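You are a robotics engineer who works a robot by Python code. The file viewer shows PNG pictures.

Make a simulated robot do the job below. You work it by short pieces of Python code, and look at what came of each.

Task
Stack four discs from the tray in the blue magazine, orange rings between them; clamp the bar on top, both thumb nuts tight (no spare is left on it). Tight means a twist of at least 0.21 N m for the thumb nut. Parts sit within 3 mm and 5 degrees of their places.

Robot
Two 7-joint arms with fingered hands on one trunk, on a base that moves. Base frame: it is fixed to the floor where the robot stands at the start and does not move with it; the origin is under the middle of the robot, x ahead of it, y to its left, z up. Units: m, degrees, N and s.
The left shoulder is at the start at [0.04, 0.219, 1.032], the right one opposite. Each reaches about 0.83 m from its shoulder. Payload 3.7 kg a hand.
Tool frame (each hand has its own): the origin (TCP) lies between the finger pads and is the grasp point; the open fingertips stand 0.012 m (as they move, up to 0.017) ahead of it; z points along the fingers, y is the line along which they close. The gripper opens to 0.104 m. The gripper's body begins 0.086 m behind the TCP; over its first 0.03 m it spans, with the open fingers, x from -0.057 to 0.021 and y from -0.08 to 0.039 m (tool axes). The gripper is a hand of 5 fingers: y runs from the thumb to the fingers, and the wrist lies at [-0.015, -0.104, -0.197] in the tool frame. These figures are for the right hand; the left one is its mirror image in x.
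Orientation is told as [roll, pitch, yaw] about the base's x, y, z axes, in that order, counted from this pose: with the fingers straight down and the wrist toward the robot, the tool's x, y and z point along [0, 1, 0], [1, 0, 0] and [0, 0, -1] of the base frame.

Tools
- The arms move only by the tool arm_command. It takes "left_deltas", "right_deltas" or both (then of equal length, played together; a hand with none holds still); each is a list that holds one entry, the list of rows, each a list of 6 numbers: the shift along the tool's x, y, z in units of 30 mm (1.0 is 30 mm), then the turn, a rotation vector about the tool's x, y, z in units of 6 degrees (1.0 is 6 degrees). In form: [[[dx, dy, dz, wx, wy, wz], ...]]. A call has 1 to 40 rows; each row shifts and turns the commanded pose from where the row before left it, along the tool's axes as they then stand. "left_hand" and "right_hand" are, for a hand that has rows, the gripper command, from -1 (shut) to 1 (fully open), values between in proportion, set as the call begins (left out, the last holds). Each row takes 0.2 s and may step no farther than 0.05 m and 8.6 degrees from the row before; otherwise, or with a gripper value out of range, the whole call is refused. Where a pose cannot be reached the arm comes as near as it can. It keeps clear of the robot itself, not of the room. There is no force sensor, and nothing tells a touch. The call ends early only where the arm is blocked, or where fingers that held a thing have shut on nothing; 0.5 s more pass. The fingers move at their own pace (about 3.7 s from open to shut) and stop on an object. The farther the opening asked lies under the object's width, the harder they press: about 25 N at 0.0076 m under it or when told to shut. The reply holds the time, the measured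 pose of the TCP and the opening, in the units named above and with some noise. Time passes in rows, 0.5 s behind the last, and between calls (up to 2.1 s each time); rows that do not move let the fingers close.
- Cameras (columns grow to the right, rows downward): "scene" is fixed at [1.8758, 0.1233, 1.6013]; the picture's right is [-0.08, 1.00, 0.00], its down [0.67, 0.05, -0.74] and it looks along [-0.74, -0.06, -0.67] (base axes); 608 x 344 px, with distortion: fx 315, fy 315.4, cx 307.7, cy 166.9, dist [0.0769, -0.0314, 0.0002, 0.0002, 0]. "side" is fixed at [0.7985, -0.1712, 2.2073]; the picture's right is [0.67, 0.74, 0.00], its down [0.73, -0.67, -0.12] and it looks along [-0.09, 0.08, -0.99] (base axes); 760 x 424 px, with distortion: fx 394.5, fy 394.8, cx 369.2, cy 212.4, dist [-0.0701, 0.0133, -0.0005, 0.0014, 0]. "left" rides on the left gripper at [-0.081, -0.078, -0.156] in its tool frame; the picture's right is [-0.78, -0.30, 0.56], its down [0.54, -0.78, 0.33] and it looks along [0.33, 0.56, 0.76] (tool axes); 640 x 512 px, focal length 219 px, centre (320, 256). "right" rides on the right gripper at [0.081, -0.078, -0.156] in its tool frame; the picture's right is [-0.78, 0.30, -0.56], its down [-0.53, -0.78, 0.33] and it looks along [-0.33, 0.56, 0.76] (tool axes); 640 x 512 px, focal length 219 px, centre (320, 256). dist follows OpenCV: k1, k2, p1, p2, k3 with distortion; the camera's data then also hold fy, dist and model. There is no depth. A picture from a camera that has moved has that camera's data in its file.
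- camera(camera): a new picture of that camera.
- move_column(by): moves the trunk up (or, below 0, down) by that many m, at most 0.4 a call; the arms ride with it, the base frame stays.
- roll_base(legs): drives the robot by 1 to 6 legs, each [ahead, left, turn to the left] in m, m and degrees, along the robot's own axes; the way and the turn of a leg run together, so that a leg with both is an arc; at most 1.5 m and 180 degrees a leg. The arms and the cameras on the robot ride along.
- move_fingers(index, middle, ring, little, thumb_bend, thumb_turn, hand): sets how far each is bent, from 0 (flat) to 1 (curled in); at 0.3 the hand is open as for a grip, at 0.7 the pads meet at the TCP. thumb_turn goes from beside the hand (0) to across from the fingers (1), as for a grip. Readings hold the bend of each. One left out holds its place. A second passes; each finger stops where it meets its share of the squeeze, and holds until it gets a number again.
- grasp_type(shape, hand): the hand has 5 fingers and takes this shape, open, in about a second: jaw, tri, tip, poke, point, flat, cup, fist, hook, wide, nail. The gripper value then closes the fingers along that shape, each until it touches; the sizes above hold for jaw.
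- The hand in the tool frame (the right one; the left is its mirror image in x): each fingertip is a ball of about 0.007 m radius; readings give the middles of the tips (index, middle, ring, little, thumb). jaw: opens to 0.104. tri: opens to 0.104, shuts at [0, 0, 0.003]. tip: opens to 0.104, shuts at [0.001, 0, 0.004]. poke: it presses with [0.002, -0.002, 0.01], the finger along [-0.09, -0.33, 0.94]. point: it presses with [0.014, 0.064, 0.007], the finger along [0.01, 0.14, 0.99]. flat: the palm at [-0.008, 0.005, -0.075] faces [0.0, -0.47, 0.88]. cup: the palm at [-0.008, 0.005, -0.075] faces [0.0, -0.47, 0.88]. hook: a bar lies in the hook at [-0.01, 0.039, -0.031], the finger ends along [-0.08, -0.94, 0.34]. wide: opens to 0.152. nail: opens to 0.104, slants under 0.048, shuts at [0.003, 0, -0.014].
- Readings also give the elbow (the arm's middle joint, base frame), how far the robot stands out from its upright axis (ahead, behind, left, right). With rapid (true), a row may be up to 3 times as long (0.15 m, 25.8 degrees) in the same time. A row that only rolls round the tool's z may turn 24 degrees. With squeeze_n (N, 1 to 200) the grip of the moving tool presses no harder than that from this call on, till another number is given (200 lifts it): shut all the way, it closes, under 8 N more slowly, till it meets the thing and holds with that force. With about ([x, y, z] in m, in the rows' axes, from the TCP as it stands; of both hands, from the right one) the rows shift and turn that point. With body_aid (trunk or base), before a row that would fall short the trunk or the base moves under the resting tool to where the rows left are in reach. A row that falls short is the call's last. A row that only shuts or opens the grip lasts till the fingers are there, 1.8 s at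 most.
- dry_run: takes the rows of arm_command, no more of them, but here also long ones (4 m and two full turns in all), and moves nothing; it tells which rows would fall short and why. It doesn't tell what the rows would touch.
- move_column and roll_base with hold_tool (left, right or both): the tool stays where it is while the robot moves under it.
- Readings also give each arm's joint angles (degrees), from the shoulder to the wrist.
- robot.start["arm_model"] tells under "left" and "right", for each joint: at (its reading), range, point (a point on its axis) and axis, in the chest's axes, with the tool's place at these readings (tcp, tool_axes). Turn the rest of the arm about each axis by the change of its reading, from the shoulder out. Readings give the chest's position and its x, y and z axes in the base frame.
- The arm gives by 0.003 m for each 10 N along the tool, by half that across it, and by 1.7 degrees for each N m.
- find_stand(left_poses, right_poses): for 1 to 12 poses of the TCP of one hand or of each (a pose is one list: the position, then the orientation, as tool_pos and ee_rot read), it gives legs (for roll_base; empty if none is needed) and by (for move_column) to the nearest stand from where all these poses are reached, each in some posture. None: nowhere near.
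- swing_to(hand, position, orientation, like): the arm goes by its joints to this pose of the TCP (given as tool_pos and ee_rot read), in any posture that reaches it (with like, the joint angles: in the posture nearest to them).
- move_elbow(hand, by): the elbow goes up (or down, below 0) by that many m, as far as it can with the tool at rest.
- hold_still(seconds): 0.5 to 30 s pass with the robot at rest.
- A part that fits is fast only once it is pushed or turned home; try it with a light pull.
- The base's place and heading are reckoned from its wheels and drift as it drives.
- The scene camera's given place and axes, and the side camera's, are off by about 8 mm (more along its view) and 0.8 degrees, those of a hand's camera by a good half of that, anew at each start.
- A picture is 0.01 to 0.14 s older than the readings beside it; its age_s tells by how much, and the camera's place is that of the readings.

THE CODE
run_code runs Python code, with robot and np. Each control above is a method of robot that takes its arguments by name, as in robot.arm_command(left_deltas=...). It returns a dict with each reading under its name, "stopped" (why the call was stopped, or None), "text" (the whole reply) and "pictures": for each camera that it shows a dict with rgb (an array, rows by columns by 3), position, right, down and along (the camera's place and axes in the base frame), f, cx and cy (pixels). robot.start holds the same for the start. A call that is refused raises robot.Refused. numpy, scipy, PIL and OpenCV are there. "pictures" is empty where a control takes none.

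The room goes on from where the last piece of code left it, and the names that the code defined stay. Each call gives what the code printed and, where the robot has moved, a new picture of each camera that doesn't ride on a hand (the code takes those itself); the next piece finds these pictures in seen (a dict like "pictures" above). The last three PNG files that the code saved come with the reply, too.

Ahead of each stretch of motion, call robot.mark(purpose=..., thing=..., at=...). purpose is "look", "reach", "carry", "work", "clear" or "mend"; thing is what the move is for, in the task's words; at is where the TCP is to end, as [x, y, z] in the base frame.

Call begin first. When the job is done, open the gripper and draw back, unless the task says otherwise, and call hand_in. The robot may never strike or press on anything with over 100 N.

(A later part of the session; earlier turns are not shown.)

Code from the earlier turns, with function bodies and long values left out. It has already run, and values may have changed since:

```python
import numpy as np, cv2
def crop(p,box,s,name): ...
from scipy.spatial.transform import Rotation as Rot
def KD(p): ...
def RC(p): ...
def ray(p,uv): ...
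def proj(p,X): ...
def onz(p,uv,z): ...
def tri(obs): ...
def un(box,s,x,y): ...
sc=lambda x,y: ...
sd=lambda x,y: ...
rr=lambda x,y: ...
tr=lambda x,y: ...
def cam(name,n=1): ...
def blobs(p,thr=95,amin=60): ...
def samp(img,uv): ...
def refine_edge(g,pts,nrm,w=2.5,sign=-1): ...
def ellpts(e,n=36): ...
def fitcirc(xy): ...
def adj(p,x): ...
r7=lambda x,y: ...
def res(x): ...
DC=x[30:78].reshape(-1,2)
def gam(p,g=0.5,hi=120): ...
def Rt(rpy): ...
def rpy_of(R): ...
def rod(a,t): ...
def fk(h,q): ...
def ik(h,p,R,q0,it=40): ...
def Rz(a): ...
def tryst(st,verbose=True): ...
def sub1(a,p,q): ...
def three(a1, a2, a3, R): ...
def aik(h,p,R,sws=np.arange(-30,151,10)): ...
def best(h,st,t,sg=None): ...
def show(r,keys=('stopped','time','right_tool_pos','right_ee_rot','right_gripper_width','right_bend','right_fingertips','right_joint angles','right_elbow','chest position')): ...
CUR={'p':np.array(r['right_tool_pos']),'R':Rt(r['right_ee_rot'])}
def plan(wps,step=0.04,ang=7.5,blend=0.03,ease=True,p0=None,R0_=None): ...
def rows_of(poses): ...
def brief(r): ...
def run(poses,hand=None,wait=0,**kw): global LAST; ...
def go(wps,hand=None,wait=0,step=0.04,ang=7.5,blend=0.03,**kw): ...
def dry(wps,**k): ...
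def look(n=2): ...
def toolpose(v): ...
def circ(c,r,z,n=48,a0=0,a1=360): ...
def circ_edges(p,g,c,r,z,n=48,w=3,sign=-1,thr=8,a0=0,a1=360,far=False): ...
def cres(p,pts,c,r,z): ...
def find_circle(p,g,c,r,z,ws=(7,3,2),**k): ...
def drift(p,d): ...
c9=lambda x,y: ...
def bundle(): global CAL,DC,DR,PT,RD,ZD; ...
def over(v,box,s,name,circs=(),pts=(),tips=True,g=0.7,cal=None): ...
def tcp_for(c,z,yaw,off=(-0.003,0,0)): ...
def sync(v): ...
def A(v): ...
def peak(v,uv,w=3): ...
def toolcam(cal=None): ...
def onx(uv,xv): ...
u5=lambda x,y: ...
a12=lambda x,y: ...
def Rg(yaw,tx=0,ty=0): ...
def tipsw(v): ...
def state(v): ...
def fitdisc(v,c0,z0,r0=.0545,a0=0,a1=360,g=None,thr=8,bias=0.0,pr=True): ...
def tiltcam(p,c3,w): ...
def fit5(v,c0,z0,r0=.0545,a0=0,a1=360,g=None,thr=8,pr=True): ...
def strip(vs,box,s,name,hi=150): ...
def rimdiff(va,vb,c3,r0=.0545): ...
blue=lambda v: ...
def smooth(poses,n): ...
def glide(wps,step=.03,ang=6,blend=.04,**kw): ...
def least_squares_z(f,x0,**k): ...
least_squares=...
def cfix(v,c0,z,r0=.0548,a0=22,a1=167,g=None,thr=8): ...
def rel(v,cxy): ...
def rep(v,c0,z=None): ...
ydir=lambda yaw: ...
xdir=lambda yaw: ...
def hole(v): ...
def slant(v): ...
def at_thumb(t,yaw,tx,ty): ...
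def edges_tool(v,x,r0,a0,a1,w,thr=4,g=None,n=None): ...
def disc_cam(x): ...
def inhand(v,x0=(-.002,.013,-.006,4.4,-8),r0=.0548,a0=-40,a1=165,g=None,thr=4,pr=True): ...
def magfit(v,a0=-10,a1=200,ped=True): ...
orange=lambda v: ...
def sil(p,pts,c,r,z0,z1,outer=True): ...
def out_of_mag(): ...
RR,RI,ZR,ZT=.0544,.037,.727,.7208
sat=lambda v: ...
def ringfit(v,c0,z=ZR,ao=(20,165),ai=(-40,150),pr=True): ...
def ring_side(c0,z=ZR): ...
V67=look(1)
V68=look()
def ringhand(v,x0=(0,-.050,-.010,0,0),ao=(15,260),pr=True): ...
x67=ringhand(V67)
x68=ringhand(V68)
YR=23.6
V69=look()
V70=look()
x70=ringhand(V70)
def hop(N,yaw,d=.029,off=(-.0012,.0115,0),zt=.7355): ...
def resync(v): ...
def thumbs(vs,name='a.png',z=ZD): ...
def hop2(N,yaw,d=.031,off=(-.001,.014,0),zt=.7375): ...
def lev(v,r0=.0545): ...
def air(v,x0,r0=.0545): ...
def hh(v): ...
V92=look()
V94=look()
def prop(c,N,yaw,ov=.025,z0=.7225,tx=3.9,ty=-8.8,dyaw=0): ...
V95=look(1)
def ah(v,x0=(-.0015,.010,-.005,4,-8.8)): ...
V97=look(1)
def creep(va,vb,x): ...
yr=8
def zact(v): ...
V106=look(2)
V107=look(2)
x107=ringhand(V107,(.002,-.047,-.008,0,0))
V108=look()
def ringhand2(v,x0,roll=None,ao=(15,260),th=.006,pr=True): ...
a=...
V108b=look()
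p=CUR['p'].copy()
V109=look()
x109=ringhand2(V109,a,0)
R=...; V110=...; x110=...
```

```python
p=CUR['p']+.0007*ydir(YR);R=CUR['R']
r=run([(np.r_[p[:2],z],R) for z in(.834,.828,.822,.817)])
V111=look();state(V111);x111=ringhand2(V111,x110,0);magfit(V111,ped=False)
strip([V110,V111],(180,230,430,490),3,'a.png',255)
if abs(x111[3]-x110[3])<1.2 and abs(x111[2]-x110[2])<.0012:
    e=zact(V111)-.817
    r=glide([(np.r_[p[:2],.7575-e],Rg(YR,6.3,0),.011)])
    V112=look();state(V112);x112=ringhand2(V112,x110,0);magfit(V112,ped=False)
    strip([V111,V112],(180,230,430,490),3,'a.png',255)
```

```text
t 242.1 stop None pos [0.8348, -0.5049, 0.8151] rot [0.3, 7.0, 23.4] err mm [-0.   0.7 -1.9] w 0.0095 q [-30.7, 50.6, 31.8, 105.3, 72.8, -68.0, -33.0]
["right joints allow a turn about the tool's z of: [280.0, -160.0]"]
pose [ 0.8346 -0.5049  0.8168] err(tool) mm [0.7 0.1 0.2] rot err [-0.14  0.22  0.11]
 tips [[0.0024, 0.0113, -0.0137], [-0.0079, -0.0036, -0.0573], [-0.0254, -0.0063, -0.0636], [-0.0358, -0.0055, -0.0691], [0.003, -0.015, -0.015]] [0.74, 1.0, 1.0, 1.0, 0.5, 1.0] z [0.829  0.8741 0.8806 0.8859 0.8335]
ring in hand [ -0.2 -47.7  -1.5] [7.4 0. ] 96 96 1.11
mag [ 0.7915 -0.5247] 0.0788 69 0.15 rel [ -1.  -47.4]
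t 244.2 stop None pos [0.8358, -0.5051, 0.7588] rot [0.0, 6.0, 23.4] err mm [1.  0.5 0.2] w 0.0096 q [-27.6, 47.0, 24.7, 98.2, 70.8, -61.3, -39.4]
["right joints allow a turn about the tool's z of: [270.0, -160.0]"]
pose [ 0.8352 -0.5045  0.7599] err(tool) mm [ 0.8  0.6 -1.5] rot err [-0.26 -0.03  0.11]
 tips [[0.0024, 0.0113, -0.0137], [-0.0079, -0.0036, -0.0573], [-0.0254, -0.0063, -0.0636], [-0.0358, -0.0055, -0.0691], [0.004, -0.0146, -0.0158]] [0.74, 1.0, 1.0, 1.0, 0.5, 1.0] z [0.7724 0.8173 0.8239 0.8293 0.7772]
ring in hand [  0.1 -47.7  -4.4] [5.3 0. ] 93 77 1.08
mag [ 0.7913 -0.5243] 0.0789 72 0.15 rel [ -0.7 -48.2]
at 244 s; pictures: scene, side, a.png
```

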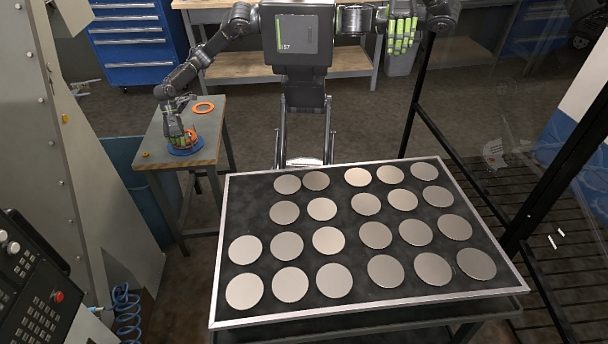

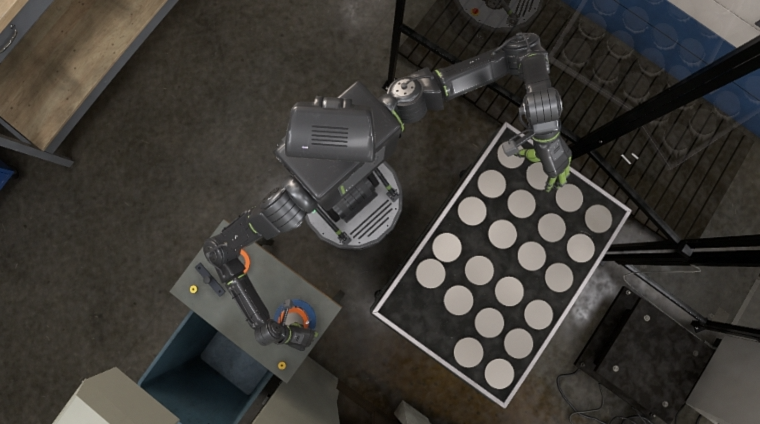

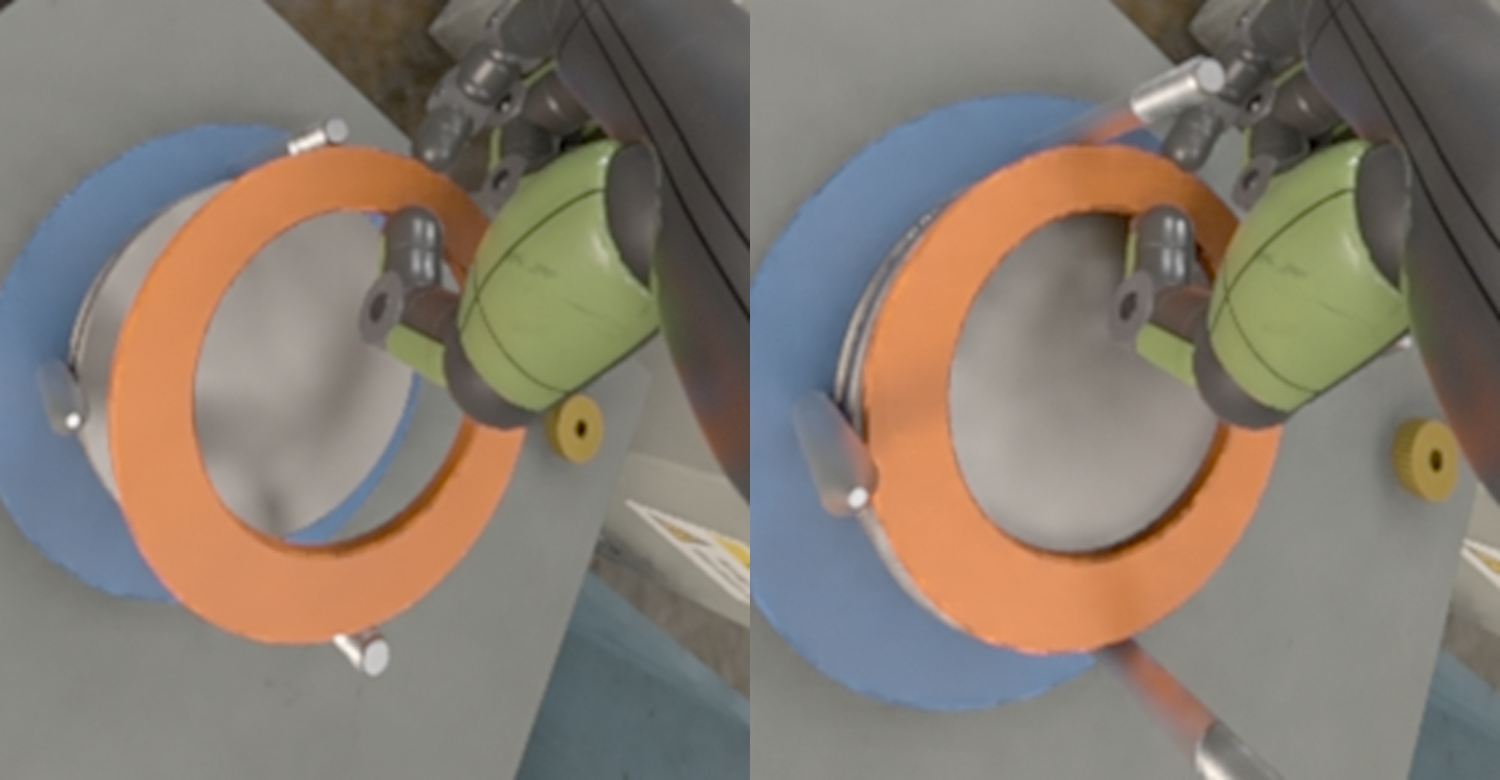

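```python
robot.mark(purpose='clear',thing='orange ring',at=[0.835,-0.505,0.85])
r=run([(CUR['p'].copy(),Rg(YR,5.5,0))],hand=2*.03/.104-1,wait=2)
V113=look();state(V113)
assert r['right_gripper_width']>.027
yg=54;c=np.array(DC[10])
g=tcp_for(c,.7248,yg,(-.0015,.0100,0))
robot.mark(purpose='reach',thing='disc',at=list(map(float,g)))
r=glide([(np.r_[CUR['p'][:2],.865],Rg(YR,5,0),.03),(np.array([.95,-.21,.85]),Rg(44,4.5,-6),.045),(np.r_[g[:2],.755],Rg(yg,4.6,-9),.04)],blend=.04)
r=robot.grasp_type(shape='wide',hand='right');LAST=r;brief(r)
V114=look();c=rep(V114,c)
f=find_circle(A(V114),V114['rgb'].mean(2),DC[14],.0548,ZD,n=72,thr=8);print(DC[14],f[0],f[1]);N=f[0]
over(V114,(130,110,460,460),2.6,'a.png',circs=[(c,.0548,ZD),(N,.0548,ZD)])
s=cam('side',2);crop(s,(260,290,330,355),8,'b.png')
```

```text
t 245.3 stop None pos [0.8346, -0.5038, 0.7566] rot [0.5, 5.5, 23.5] err mm [-0.2  1.8 -2. ] w 0.031 q [-27.8, 46.5, 25.0, 97.9, 71.4, -61.0, -40.2]
["right joints allow a turn about the tool's z of: [270.0, -160.0]"]
pose [ 0.8344 -0.5052  0.7579] err(tool) mm [ 0.6 -0.2  0.7] rot err [-0.06  0.43  0.18]
 tips [[0.0021, 0.023, -0.0129], [-0.0074, -0.003, -0.05], [-0.0244, -0.0069, -0.0579], [-0.0367, -0.0067, -0.0655], [0.0027, -0.0247, -0.0157]] [0.7, 0.95, 0.97, 0.98, 0.5, 1.0] z [0.7685 0.8079 0.816  0.8234 0.7759]
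t 250.2 stop None pos [0.9936, -0.0471, 0.7541] rot [-9.1, 4.4, 53.9] err mm [-0.3 -0.7 -0.9] w 0.0307 q [26.7, 14.0, -45.4, 92.4, 25.9, -67.7, -11.4]
["right joints allow a turn about the tool's z of: [60.0, -110.0]"]
t 251.1 stop None pos [0.9938, -0.0469, 0.7542] rot [-9.0, 4.4, 53.9] err mm [-0.1 -0.5 -0.8] w 0.1476 q [26.7, 13.9, -45.4, 92.3, 25.9, -67.7, -11.4]
pose [ 0.9924 -0.047   0.7561] err(tool) mm [ 0.7 -1.4 -1.1] rot err [-0.25 -0.08 -0.1 ]
 tips [[0.0061, 0.0805, -0.0139], [-0.0115, 0.0768, -0.0111], [-0.0284, 0.0739, -0.0112], [-0.047, 0.0703, -0.0286], [0.0005, -0.0824, -0.0132]] [0.15, 0.2, 0.2, 0.13, 0.0, 1.0] z [0.7627 0.763  0.766  0.7863 0.7753]
centre [ 1.001  -0.0381] rel [-1.6 12.2] rad [69.7 65.8 67.3 72.8 93.5]
[0.9726 0.0726] [0.972  0.0735] 0.054641636443904115
at 251 s; pictures: scene, side, a.png, b.png
```

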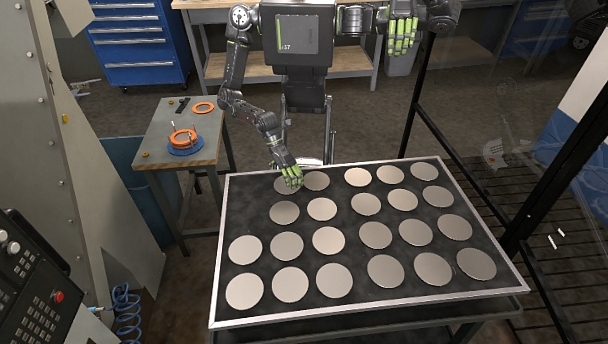

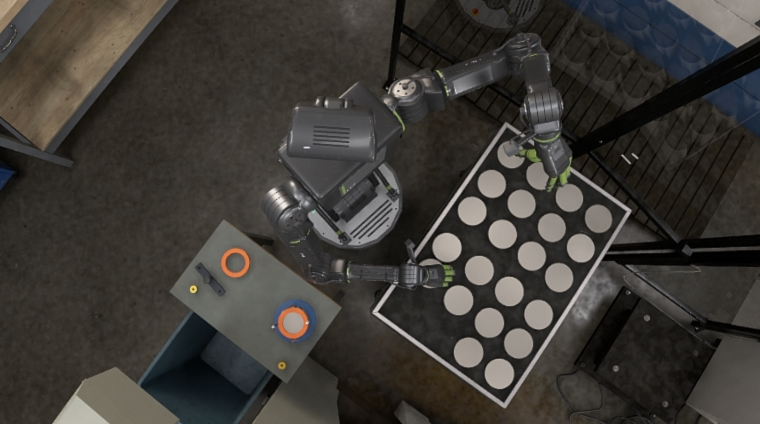

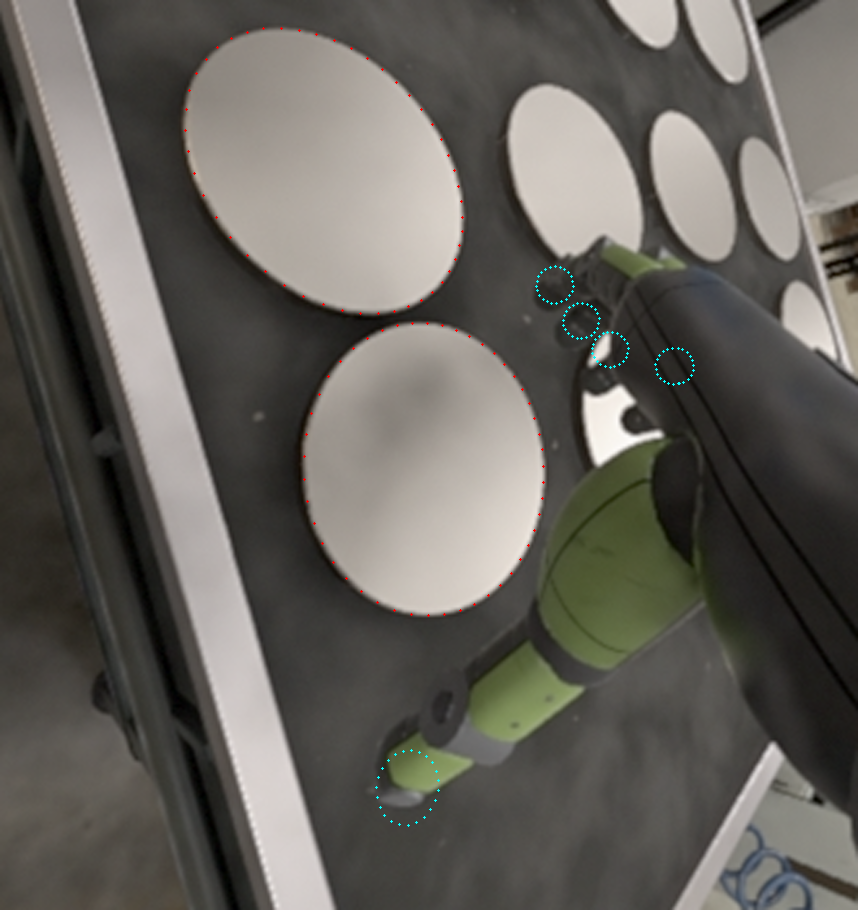

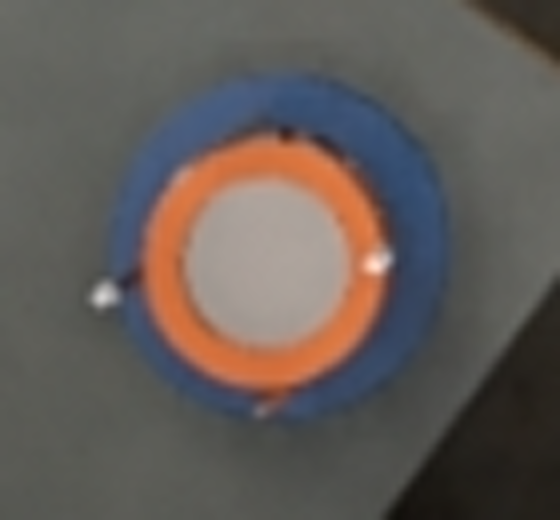

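```python
E=onz(A(V114),np.array([[130+210/2.6,110+490/2.6],[130+330/2.6,110+900/2.6]]),.724).reshape(-1,3)[:,:2];d=(E[1]-E[0])/np.linalg.norm(E[1]-E[0]);print('rim distance',abs(d[0]*(c-E[0])[1]-d[1]*(c-E[0])[0]),np.degrees(np.arctan2(d[1],d[0])))
yg=56
p=CUR['p']+.002*ydir(yg)-.0003*xdir(yg)
r=run([(np.r_[p[:2],z],Rg(yg,4.8,-9)) for z in(.749,.740,.732,.7265,.7247)],hand=.81,squeeze_n=8)
V115=look();c=rep(V115,c);x,T=hh(V115)
assert .0085<x[1]<.012 and T[0,2]>0
r=run([],hand=-1,wait=1,squeeze_n=8)
V116=look();c=rep(V116,c);hh(V116)
strip([V92,V115,V116],(260,200,400,430),4,'a.png',200)
```

```text
rim distance 0.08104965709940182 -78.05528243159674
t 252.6 stop None pos [0.9952, -0.045, 0.7245] rot [-9.0, 4.6, 55.6] err mm [-0.1 -0.1 -0.2] w 0.1391 q [26.0, 13.4, -46.5, 87.0, 26.8, -62.4, -14.9]
["right joints allow a turn about the tool's z of: [60.0, -100.0]"]
pose [ 0.9944 -0.0443  0.725 ] err(tool) mm [ 1.  -0.  -0.5] rot err [-0.36 -0.04  0.07]
 tips [[0.0061, 0.0736, -0.0079], [-0.0113, 0.0749, -0.0073], [-0.026, 0.0756, -0.0103], [-0.0437, 0.0722, -0.0305], [-0.001, -0.0755, -0.0083]] [0.21, 0.21, 0.19, 0.09, 0.0, 1.0] z [0.7262 0.7282 0.7334 0.7563 0.7391]
centre [ 1.0011 -0.0377] rel [-1.8  9.3] rad [65.3 66.6 70.8 75.  83.9]
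disc [-1.2  9.4  1.6] [ 4.4 -9.1] h [ 3.3  5.4 10.6 16.2] rad [65.2 66.7 70.9 83.9]
t 256.5 stop None pos [0.9953, -0.0451, 0.7249] rot [-9.0, 4.7, 55.6] err mm [ 0.  -0.2  0.2] w 0.1039 q [26.1, 13.4, -46.5, 87.0, 26.8, -62.6, -14.8]
["right joints allow a turn about the tool's z of: [60.0, -100.0]"]
pose [ 0.9958 -0.0457  0.7264] err(tool) mm [-1.1 -0.4 -1.5] rot err [-0.13 -0.08  0.02]
 tips [[0.0059, 0.0692, -0.0044], [-0.011, 0.0694, -0.0037], [-0.0282, 0.064, -0.0024], [-0.0432, 0.0618, -0.022], [0.0003, -0.0477, 0.0033]] [0.24, 0.25, 0.28, 0.24, 0.39, 0.98] z [0.7242 0.7262 0.728  0.7499 0.727 ]
centre [ 1.0029 -0.0385] rel [-1.8  9.9] rad [60.  60.3 60.2 65.7 57.7]
disc [-0.9  9.7  2.3] [ 4.6 -9.1] h [0.7 2.7 4.5 3.4] rad [60.3 60.8 60.8 57.3]
at 257 s; pictures: scene, side, a.png
```

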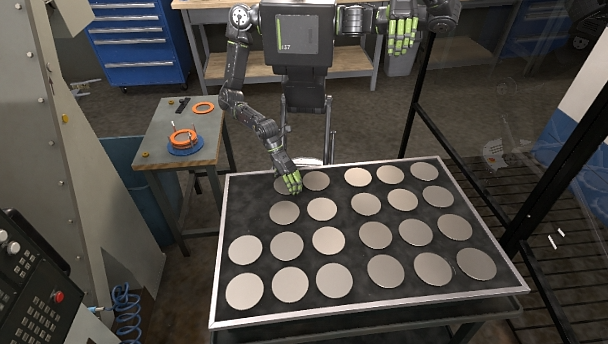

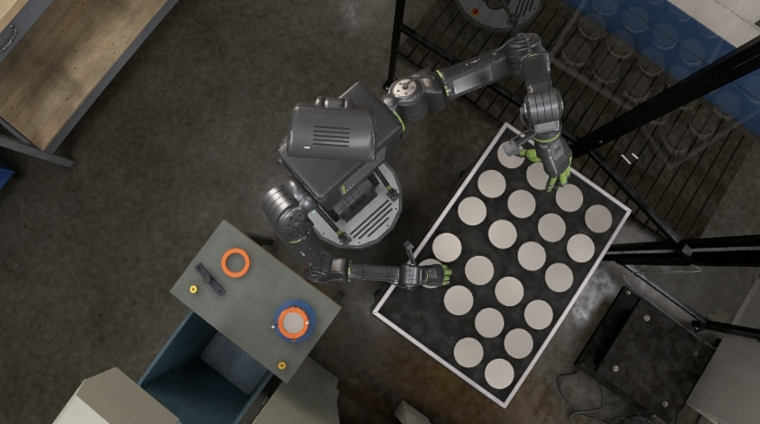

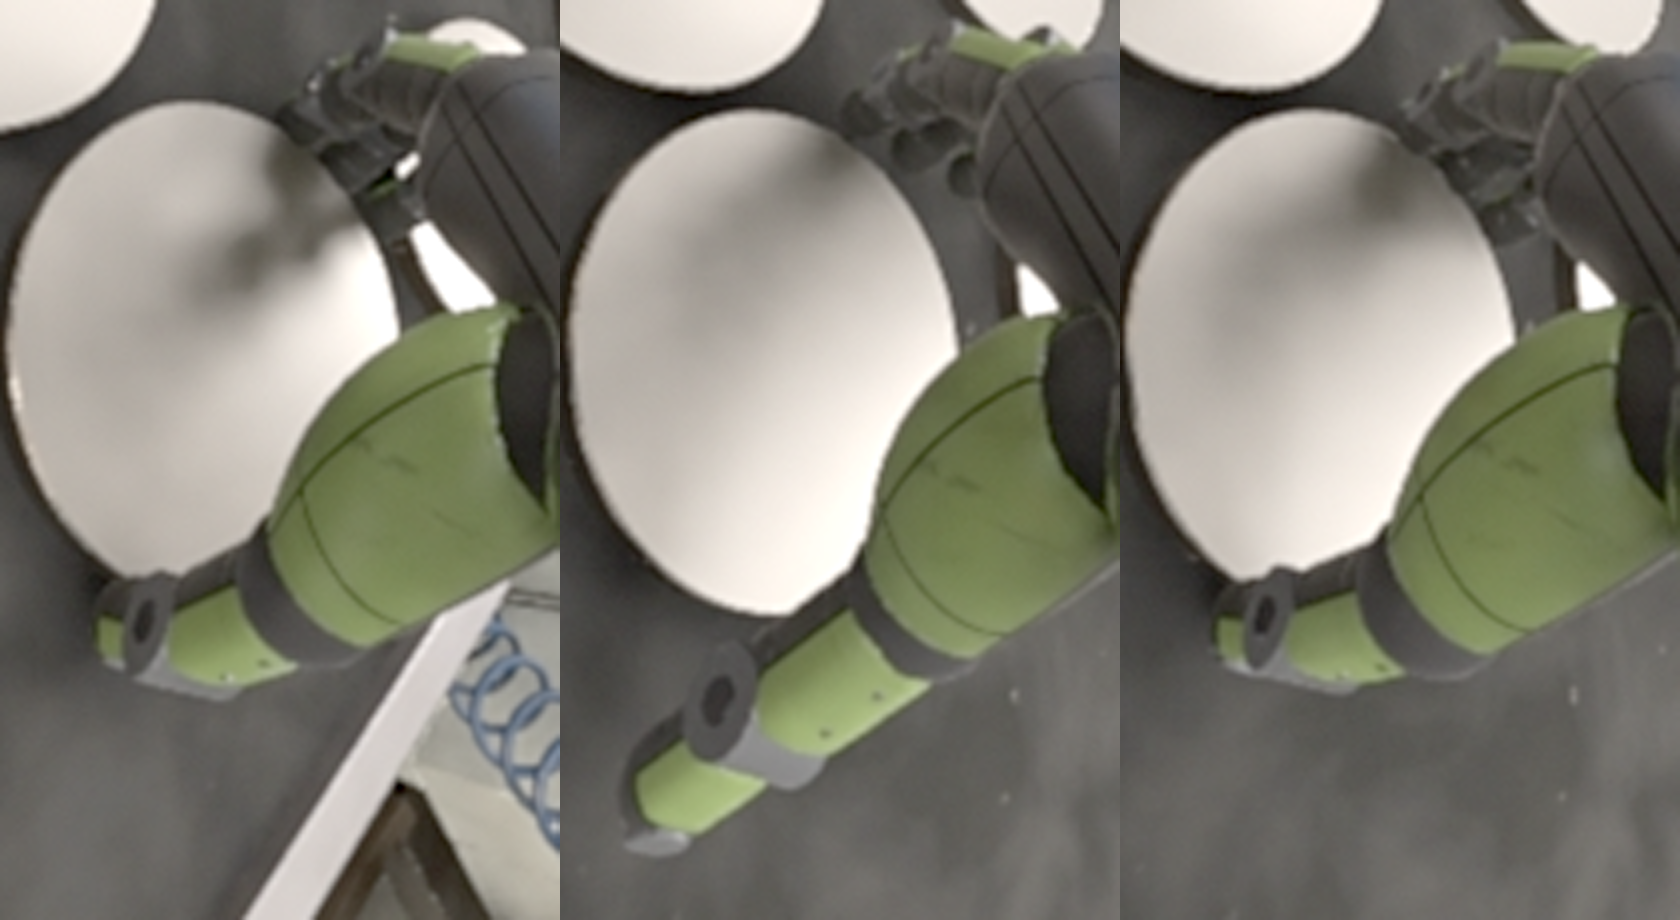

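```python
p=CUR['p'].copy()
r=run([(np.r_[p[:2],.7232],Rg(yg,4.3,-8.8)),(np.r_[p[:2],.7195],Rg(yg,4.2,-8.6)),(np.r_[p[:2],.7152],Rg(yg,4.6,-8.6))],squeeze_n=2)
V117=look();state(V117);hh(V117)
r=run([],wait=1,squeeze_n=22)
V118=look();c=rep(V118,c);hh(V118);print(zact(V118))
strip([V94,V117,V118],(260,200,400,410),4,'a.png',200)
```

```text
t 257.6 stop None pos [0.9948, -0.0439, 0.7208] rot [-9.0, 3.2, 55.7] err mm [-0.5  1.   5.6] w 0.1197 q [25.7, 13.4, -46.3, 86.0, 27.2, -60.3, -15.5]
["right joints allow a turn about the tool's z of: [60.0, -90.0]"]
pose [ 0.9953 -0.043   0.7219] err(tool) mm [-0.   1.2 -6.8] rot err [-1.3  -0.41  0.09]
 tips [[0.0059, 0.0692, -0.0044], [-0.011, 0.0694, -0.0037], [-0.0284, 0.0649, -0.003], [-0.0432, 0.0618, -0.022], [0.0005, -0.0522, 0.0029]] [0.24, 0.25, 0.27, 0.24, 0.34, 0.98] z [0.7213 0.7233 0.7256 0.7468 0.7219]
disc [-1.8  7.7 -2.2] [ 3.3 -9. ] h [-2.5 -0.6  1.7 -2. ] rad [62.  62.4 63.1 60.1]
t 258.3 stop None pos [0.9958, -0.0443, 0.7212] rot [-8.7, 3.5, 55.7] err mm [0.5 0.6 6. ] w 0.1184 q [25.8, 13.4, -46.3, 86.0, 27.6, -60.7, -15.6]
["right joints allow a turn about the tool's z of: [60.0, -90.0]"]
pose [ 0.9956 -0.0439  0.7218] err(tool) mm [-0.7  0.6 -6.7] rot err [-1.02 -0.14  0.06]
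 tips [[0.0062, 0.069, -0.0031], [-0.0115, 0.0691, -0.0028], [-0.0284, 0.0651, -0.0026], [-0.0432, 0.0618, -0.022], [0.0001, -0.049, 0.0033]] [0.25, 0.25, 0.28, 0.24, 0.35, 0.98] z [0.7197 0.7221 0.7247 0.7463 0.7216]
centre [ 1.0024 -0.0376] rel [-2.1  9.1] rad [60.5 60.8 61.9 65.9 58.2]
disc [-1.9  9.1 -1.1] [ 3.6 -8.7] h [-3.  -0.6  2.  -1.1] rad [60.4 60.8 61.9 58.3]
0.7215213763893797
at 258 s; pictures: scene, side, a.png
```

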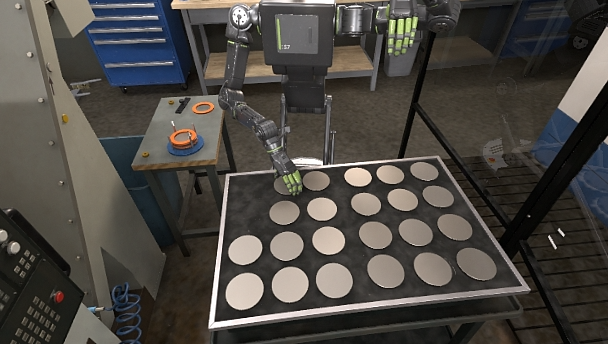

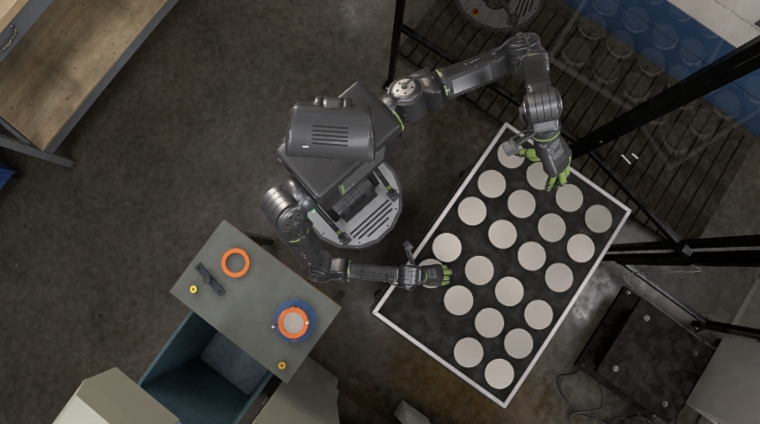

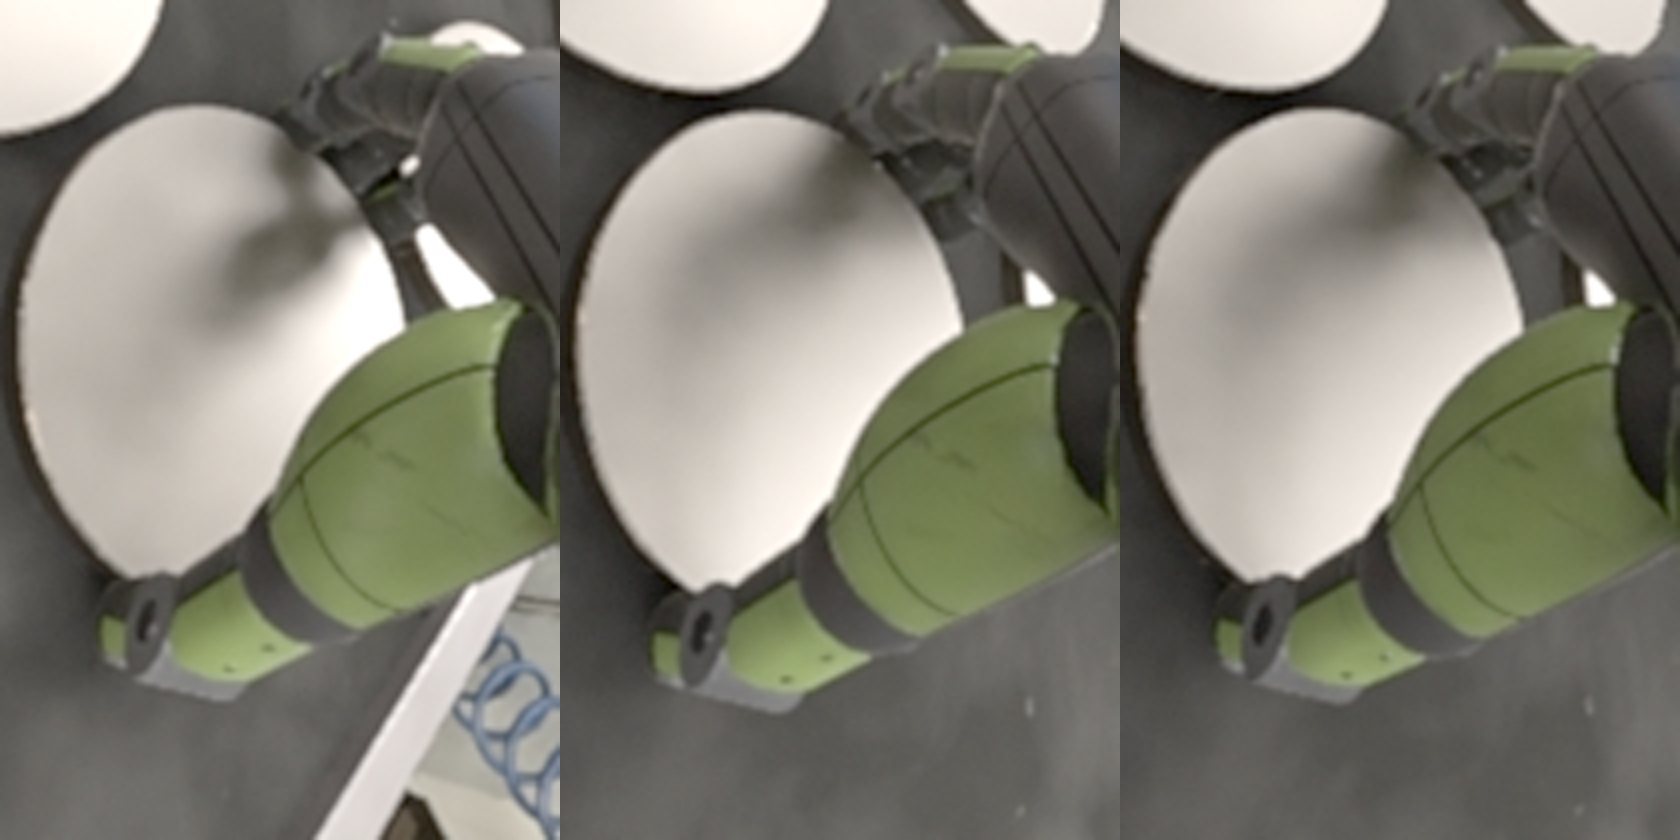

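```python
def prop2(c,N,Cf,yaw,dyaw,z0,tx=3.9,ty=-8.8):
    C0=np.r_[c,.7185];p0=np.r_[CUR['p'][:2],z0];R0=Rg(yaw,tx,ty);D=np.array(Cf)-c;S=np.linalg.norm(D)
    def pose(zc,th,s):
        cc=c+D*s/S;d=np.array(N)-cc;u=np.r_[d/np.linalg.norm(d),0];ax=np.cross(u,[0,0,1.])
        Q=Rot.from_rotvec(ax*np.radians(th)).as_matrix()@Rot.from_euler('z',dyaw*s/S,degrees=True).as_matrix()
        return (np.r_[cc,.7185+zc]+Q@(p0-C0),Q@R0)
    return pose,S
N=np.array([.9723,.0735])
pose,S=prop2(np.array([1.002,-.0378]),N,N-.083*ydir(122)[:2],yg,-14,.7222);print(S)
P=[pose(*a) for a in[(-.003,0,0),(.002,1,0),(.008,4.8,.001),(.012,7,.008),(.012,7,.020),(.012,7,.033),(.010,6.8,S-.002),(.006,6.4,S)]]
t=robot.dry_run(right_deltas=[rows_of(P+[pose(-.002,6.3,S)])])['text'];print(t)
assert t.startswith('every')
robot.mark(purpose='carry',thing='disc',at=list(map(float,P[-1][0])))
r=run(P)
V119=look(1);x=ah(V119,(-.0015,.010,-.001,4,-8.8))
assert x[2]<.004
robot.mark(purpose='reach',thing='disc',at=list(map(float,pose(0,6.3,S)[0])))
r=run([pose(.005,6.4,S),pose(.002,6.3,S),pose(-.001,6.2,S)],squeeze_n=1)
V120=look(1);ah(V120)
r=run([],wait=1,squeeze_n=25)
V121=look(1);ah(V121)
strip([V119,V120,V121],(250,200,400,410),4,'a.png',200)
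```

```text
0.043333647763724684
every row is in reach
right fingertips at the last pose, as now bent (base frame): [[1.056, 0.049, 0.72], [1.068, 0.036, 0.72], [1.075, 0.02, 0.72], [1.083, 0.009, 0.741], [0.972, -0.035, 0.719]]
t 260.4 stop None pos [1.0083, -0.002, 0.7296] rot [-2.7, 2.6, 42.2] err mm [0.  0.5 1.4] w 0.1041 q [26.3, 5.0, -43.4, 81.1, 19.2, -62.7, -0.9]
["right joints allow a turn about the tool's z of: [40.0, -80.0]"]
pose [ 1.0094 -0.0024  0.7294] err(tool) mm [-0.7  0.9 -1.2] rot err [-0.19 -0.18  0.04]
 tips [[0.0057, 0.0702, -0.0035], [-0.0111, 0.0685, -0.0016], [-0.0284, 0.0651, -0.0026], [-0.0432, 0.0618, -0.022], [0.0008, -0.0473, 0.0038]] [0.24, 0.24, 0.27, 0.24, 0.38, 0.97] z [0.7294 0.7284 0.7304 0.7506 0.7277]
disc [-3.  15.4  7.7] [ 8.6 -9.4] h [ 1.4  2.5  6.8 12.4] rad [56.6 54.5 56.4 61.7]
Traceback (most recent call last):
  File "code129", line 16, in <module>
    assert x[2]<.004
           ^^^^^^^^^
AssertionError
at 260 s; pictures: scene, side
```

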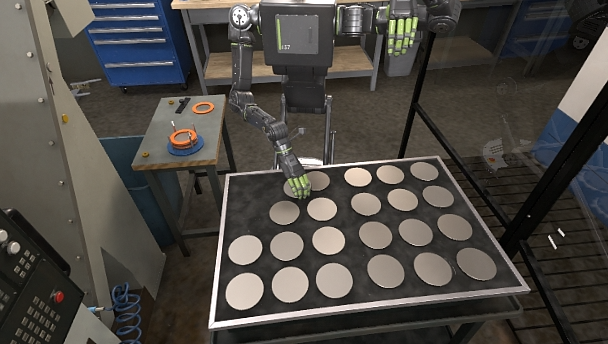

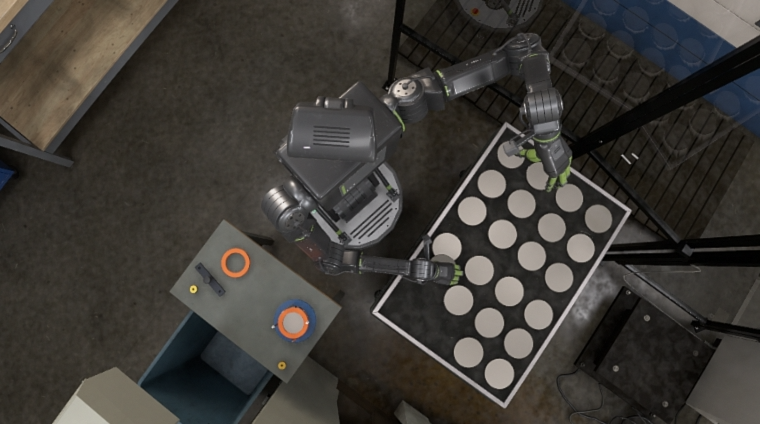

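```python
strip([V118,V119,V95],(250,200,400,410),4,'a.png',200)
```

```text
at 260 s; pictures: a.png
```

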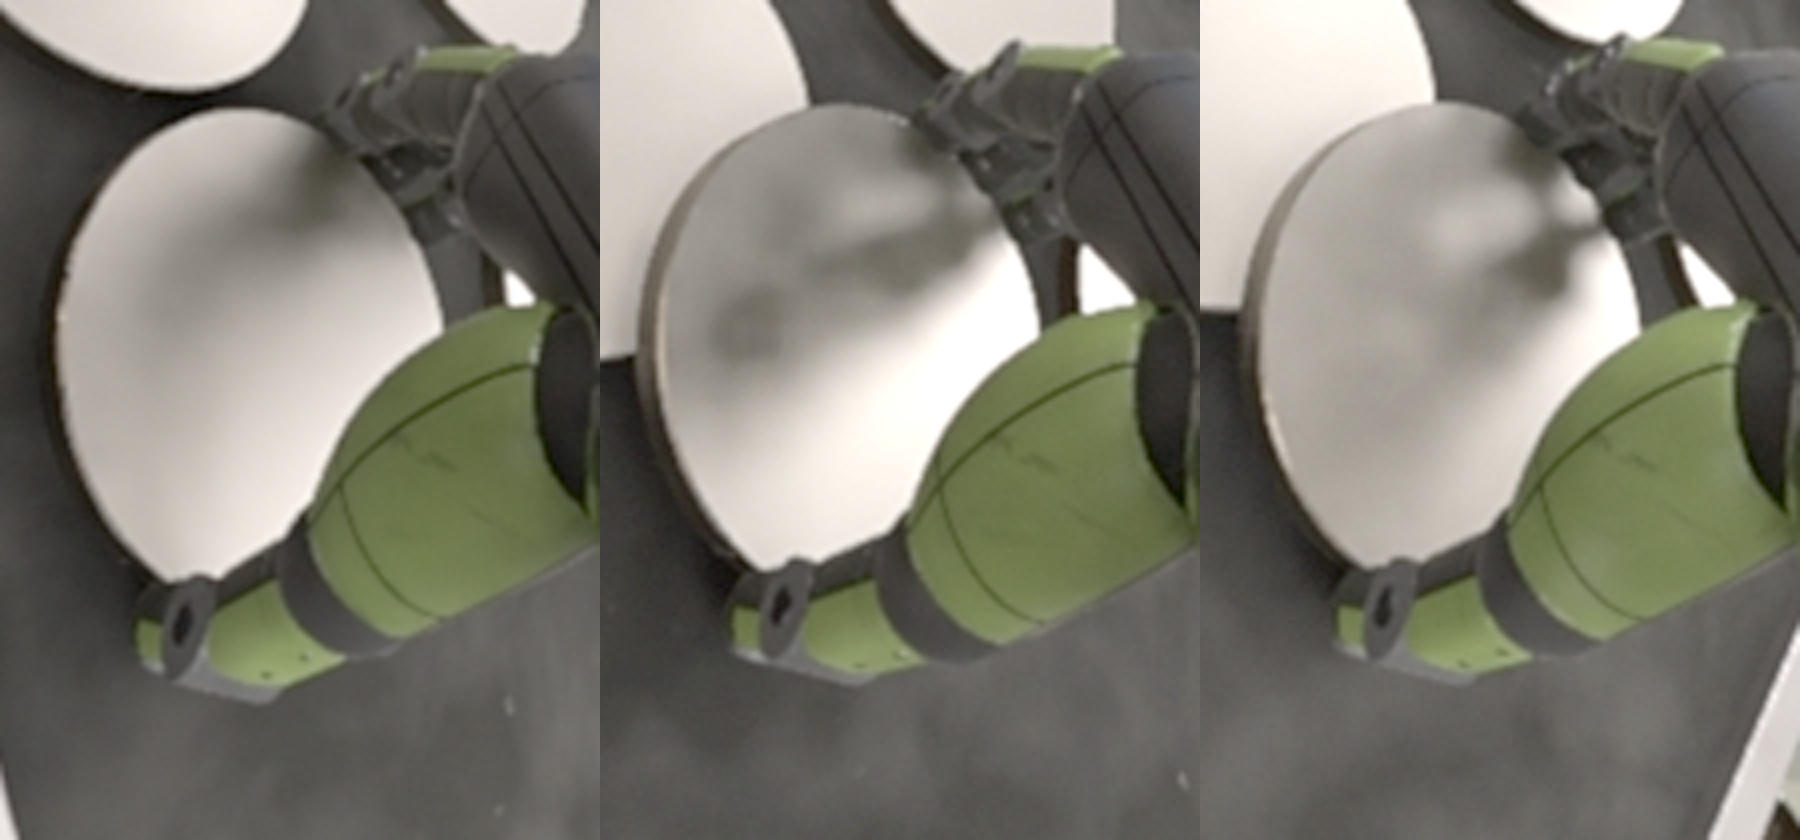

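```python
robot.mark(purpose='reach',thing='disc',at=list(map(float,pose(0,6.3,S)[0])))
r=run([pose(.005,6.4,S),pose(.002,6.3,S),pose(-.001,6.2,S)],squeeze_n=1)
V120=look(1);ah(V120)
r=run([],wait=1,squeeze_n=25)
V121=look(1);ah(V121)
strip([V97,V120,V121],(250,200,400,410),4,'a.png',200)
```

```text
t 261.5 stop None pos [1.0099, -0.0006, 0.7249] rot [-2.5, 2.2, 42.2] err mm [1.7 1.9 3.7] w 0.119 q [26.2, 4.8, -43.4, 80.1, 19.3, -61.4, -1.3]
["right joints allow a turn about the tool's z of: [40.0, -80.0]"]
pose [ 1.0095 -0.0016  0.7255] err(tool) mm [-0.4  1.4 -4.4] rot err [-0.6  -0.02 -0.1 ]
 tips [[0.0066, 0.0709, -0.0045], [-0.0101, 0.0697, -0.002], [-0.028, 0.0646, -0.0031], [-0.0432, 0.0618, -0.022], [-0.0025, -0.0498, 0.0025]] [0.23, 0.24, 0.27, 0.24, 0.34, 0.98] z [0.7269 0.7253 0.7274 0.7471 0.725 ]
disc [-2.3 10.8 -1.7] [ 4.3 -9.1] h [-3.1 -2.9  1.4  0.4] rad [60.7 59.3 59.6 60.8]
t 262.2 stop None pos [1.0094, -0.0028, 0.7239] rot [-2.6, 2.5, 42.4] err mm [ 1.2 -0.3  2.7] w 0.1041 q [26.2, 5.0, -43.4, 80.1, 19.5, -61.5, -1.5]
["right joints allow a turn about the tool's z of: [40.0, -80.0]"]
pose [ 1.0098 -0.0021  0.7247] err(tool) mm [-0.9  1.3 -3.6] rot err [-0.48 -0.04 -0.23]
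 tips [[0.0059, 0.0702, -0.0035], [-0.0104, 0.0688, -0.0033], [-0.0279, 0.0638, -0.0024], [-0.0432, 0.0618, -0.022], [-0.0006, -0.047, 0.0027]] [0.24, 0.25, 0.27, 0.24, 0.36, 0.98] z [0.7251 0.7257 0.7258 0.7462 0.724 ]
disc [-2.5 13.3 -0.5] [ 6.1 -9.1] h [-4.4 -1.9  0.5  3. ] rad [57.4 56.1 56.5 60.4]
at 262 s; pictures: scene, side, a.png
```

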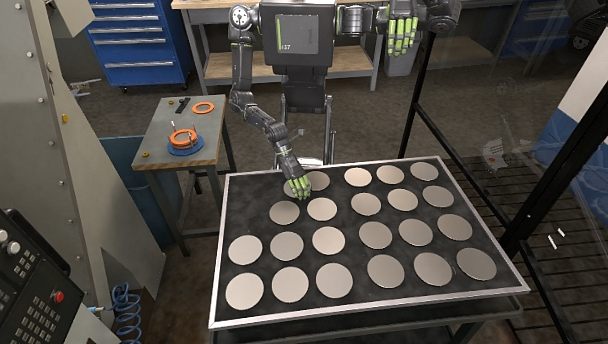

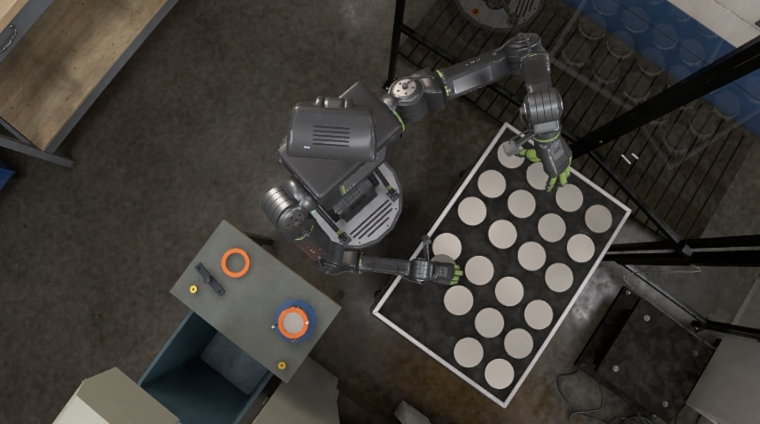

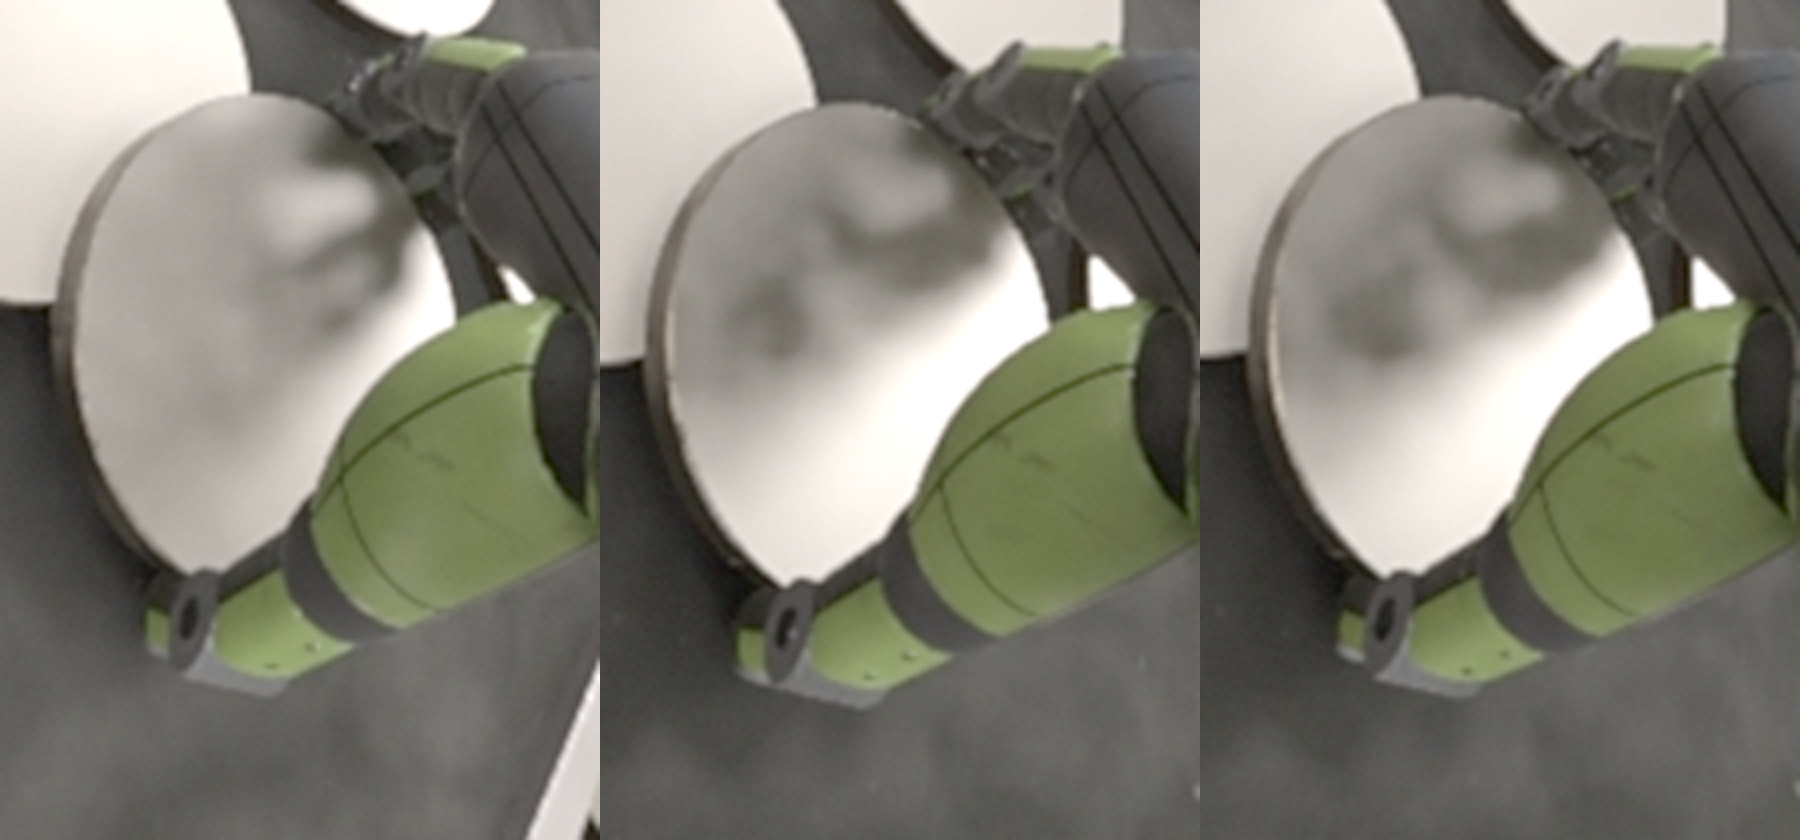

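```python
r=run([pose(-.0015,6.2,S),pose(-.0045,6.1,S)],squeeze_n=1)
V122=look(1);ah(V122)
r=run([],wait=1,squeeze_n=25)
V123=look(1);ah(V123)
strip([V97,V122,V123],(250,200,400,410),4,'a.png',200)
```

```text
t 263.1 stop None pos [1.0094, -0.0015, 0.723] rot [-2.6, 2.1, 42.3] err mm [1.2 1.  5.3] w 0.1184 q [26.1, 4.8, -43.5, 79.7, 19.3, -60.9, -1.5]
["right joints allow a turn about the tool's z of: [40.0, -80.0]"]
pose [ 1.0094 -0.0012  0.7242] err(tool) mm [-0.1  1.5 -6.6] rot err [-0.69  0.02 -0.17]
 tips [[0.0059, 0.071, -0.0036], [-0.0109, 0.0702, -0.0012], [-0.0279, 0.0638, -0.0024], [-0.0432, 0.0618, -0.022], [0.0, -0.0508, 0.0033]] [0.23, 0.24, 0.27, 0.24, 0.35, 0.98] z [0.7248 0.7233 0.7255 0.7459 0.7228]
disc [-2.3 10.6 -4.5] [ 4.  -9.2] h [-6.4 -6.  -1.7 -3.7] rad [60.7 60.  59.1 61.8]
t 263.8 stop None pos [1.0088, -0.0021, 0.7212] rot [-2.5, 2.7, 42.3] err mm [0.6 0.4 3.5] w 0.1046 q [26.3, 4.7, -43.5, 79.5, 19.5, -61.5, -1.6]
["right joints allow a turn about the tool's z of: [40.0, -80.0]"]
pose [ 1.0087 -0.0018  0.7222] err(tool) mm [ 0.   0.6 -4.5] rot err [-0.26  0.11 -0.41]
 tips [[0.0061, 0.0701, -0.0038], [-0.0122, 0.069, -0.002], [-0.0279, 0.0638, -0.0024], [-0.0432, 0.0618, -0.022], [-0.0001, -0.0482, 0.0033]] [0.24, 0.25, 0.27, 0.24, 0.36, 0.98] z [0.7225 0.7216 0.723  0.7433 0.7211]
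disc [-4.3 15.4  2.4] [ 9.1 -9.8] h [-4.3 -2.8  1.1  8.4] rad [55.9 54.3 54.  63.2]
at 264 s; pictures: scene, side, a.png
```

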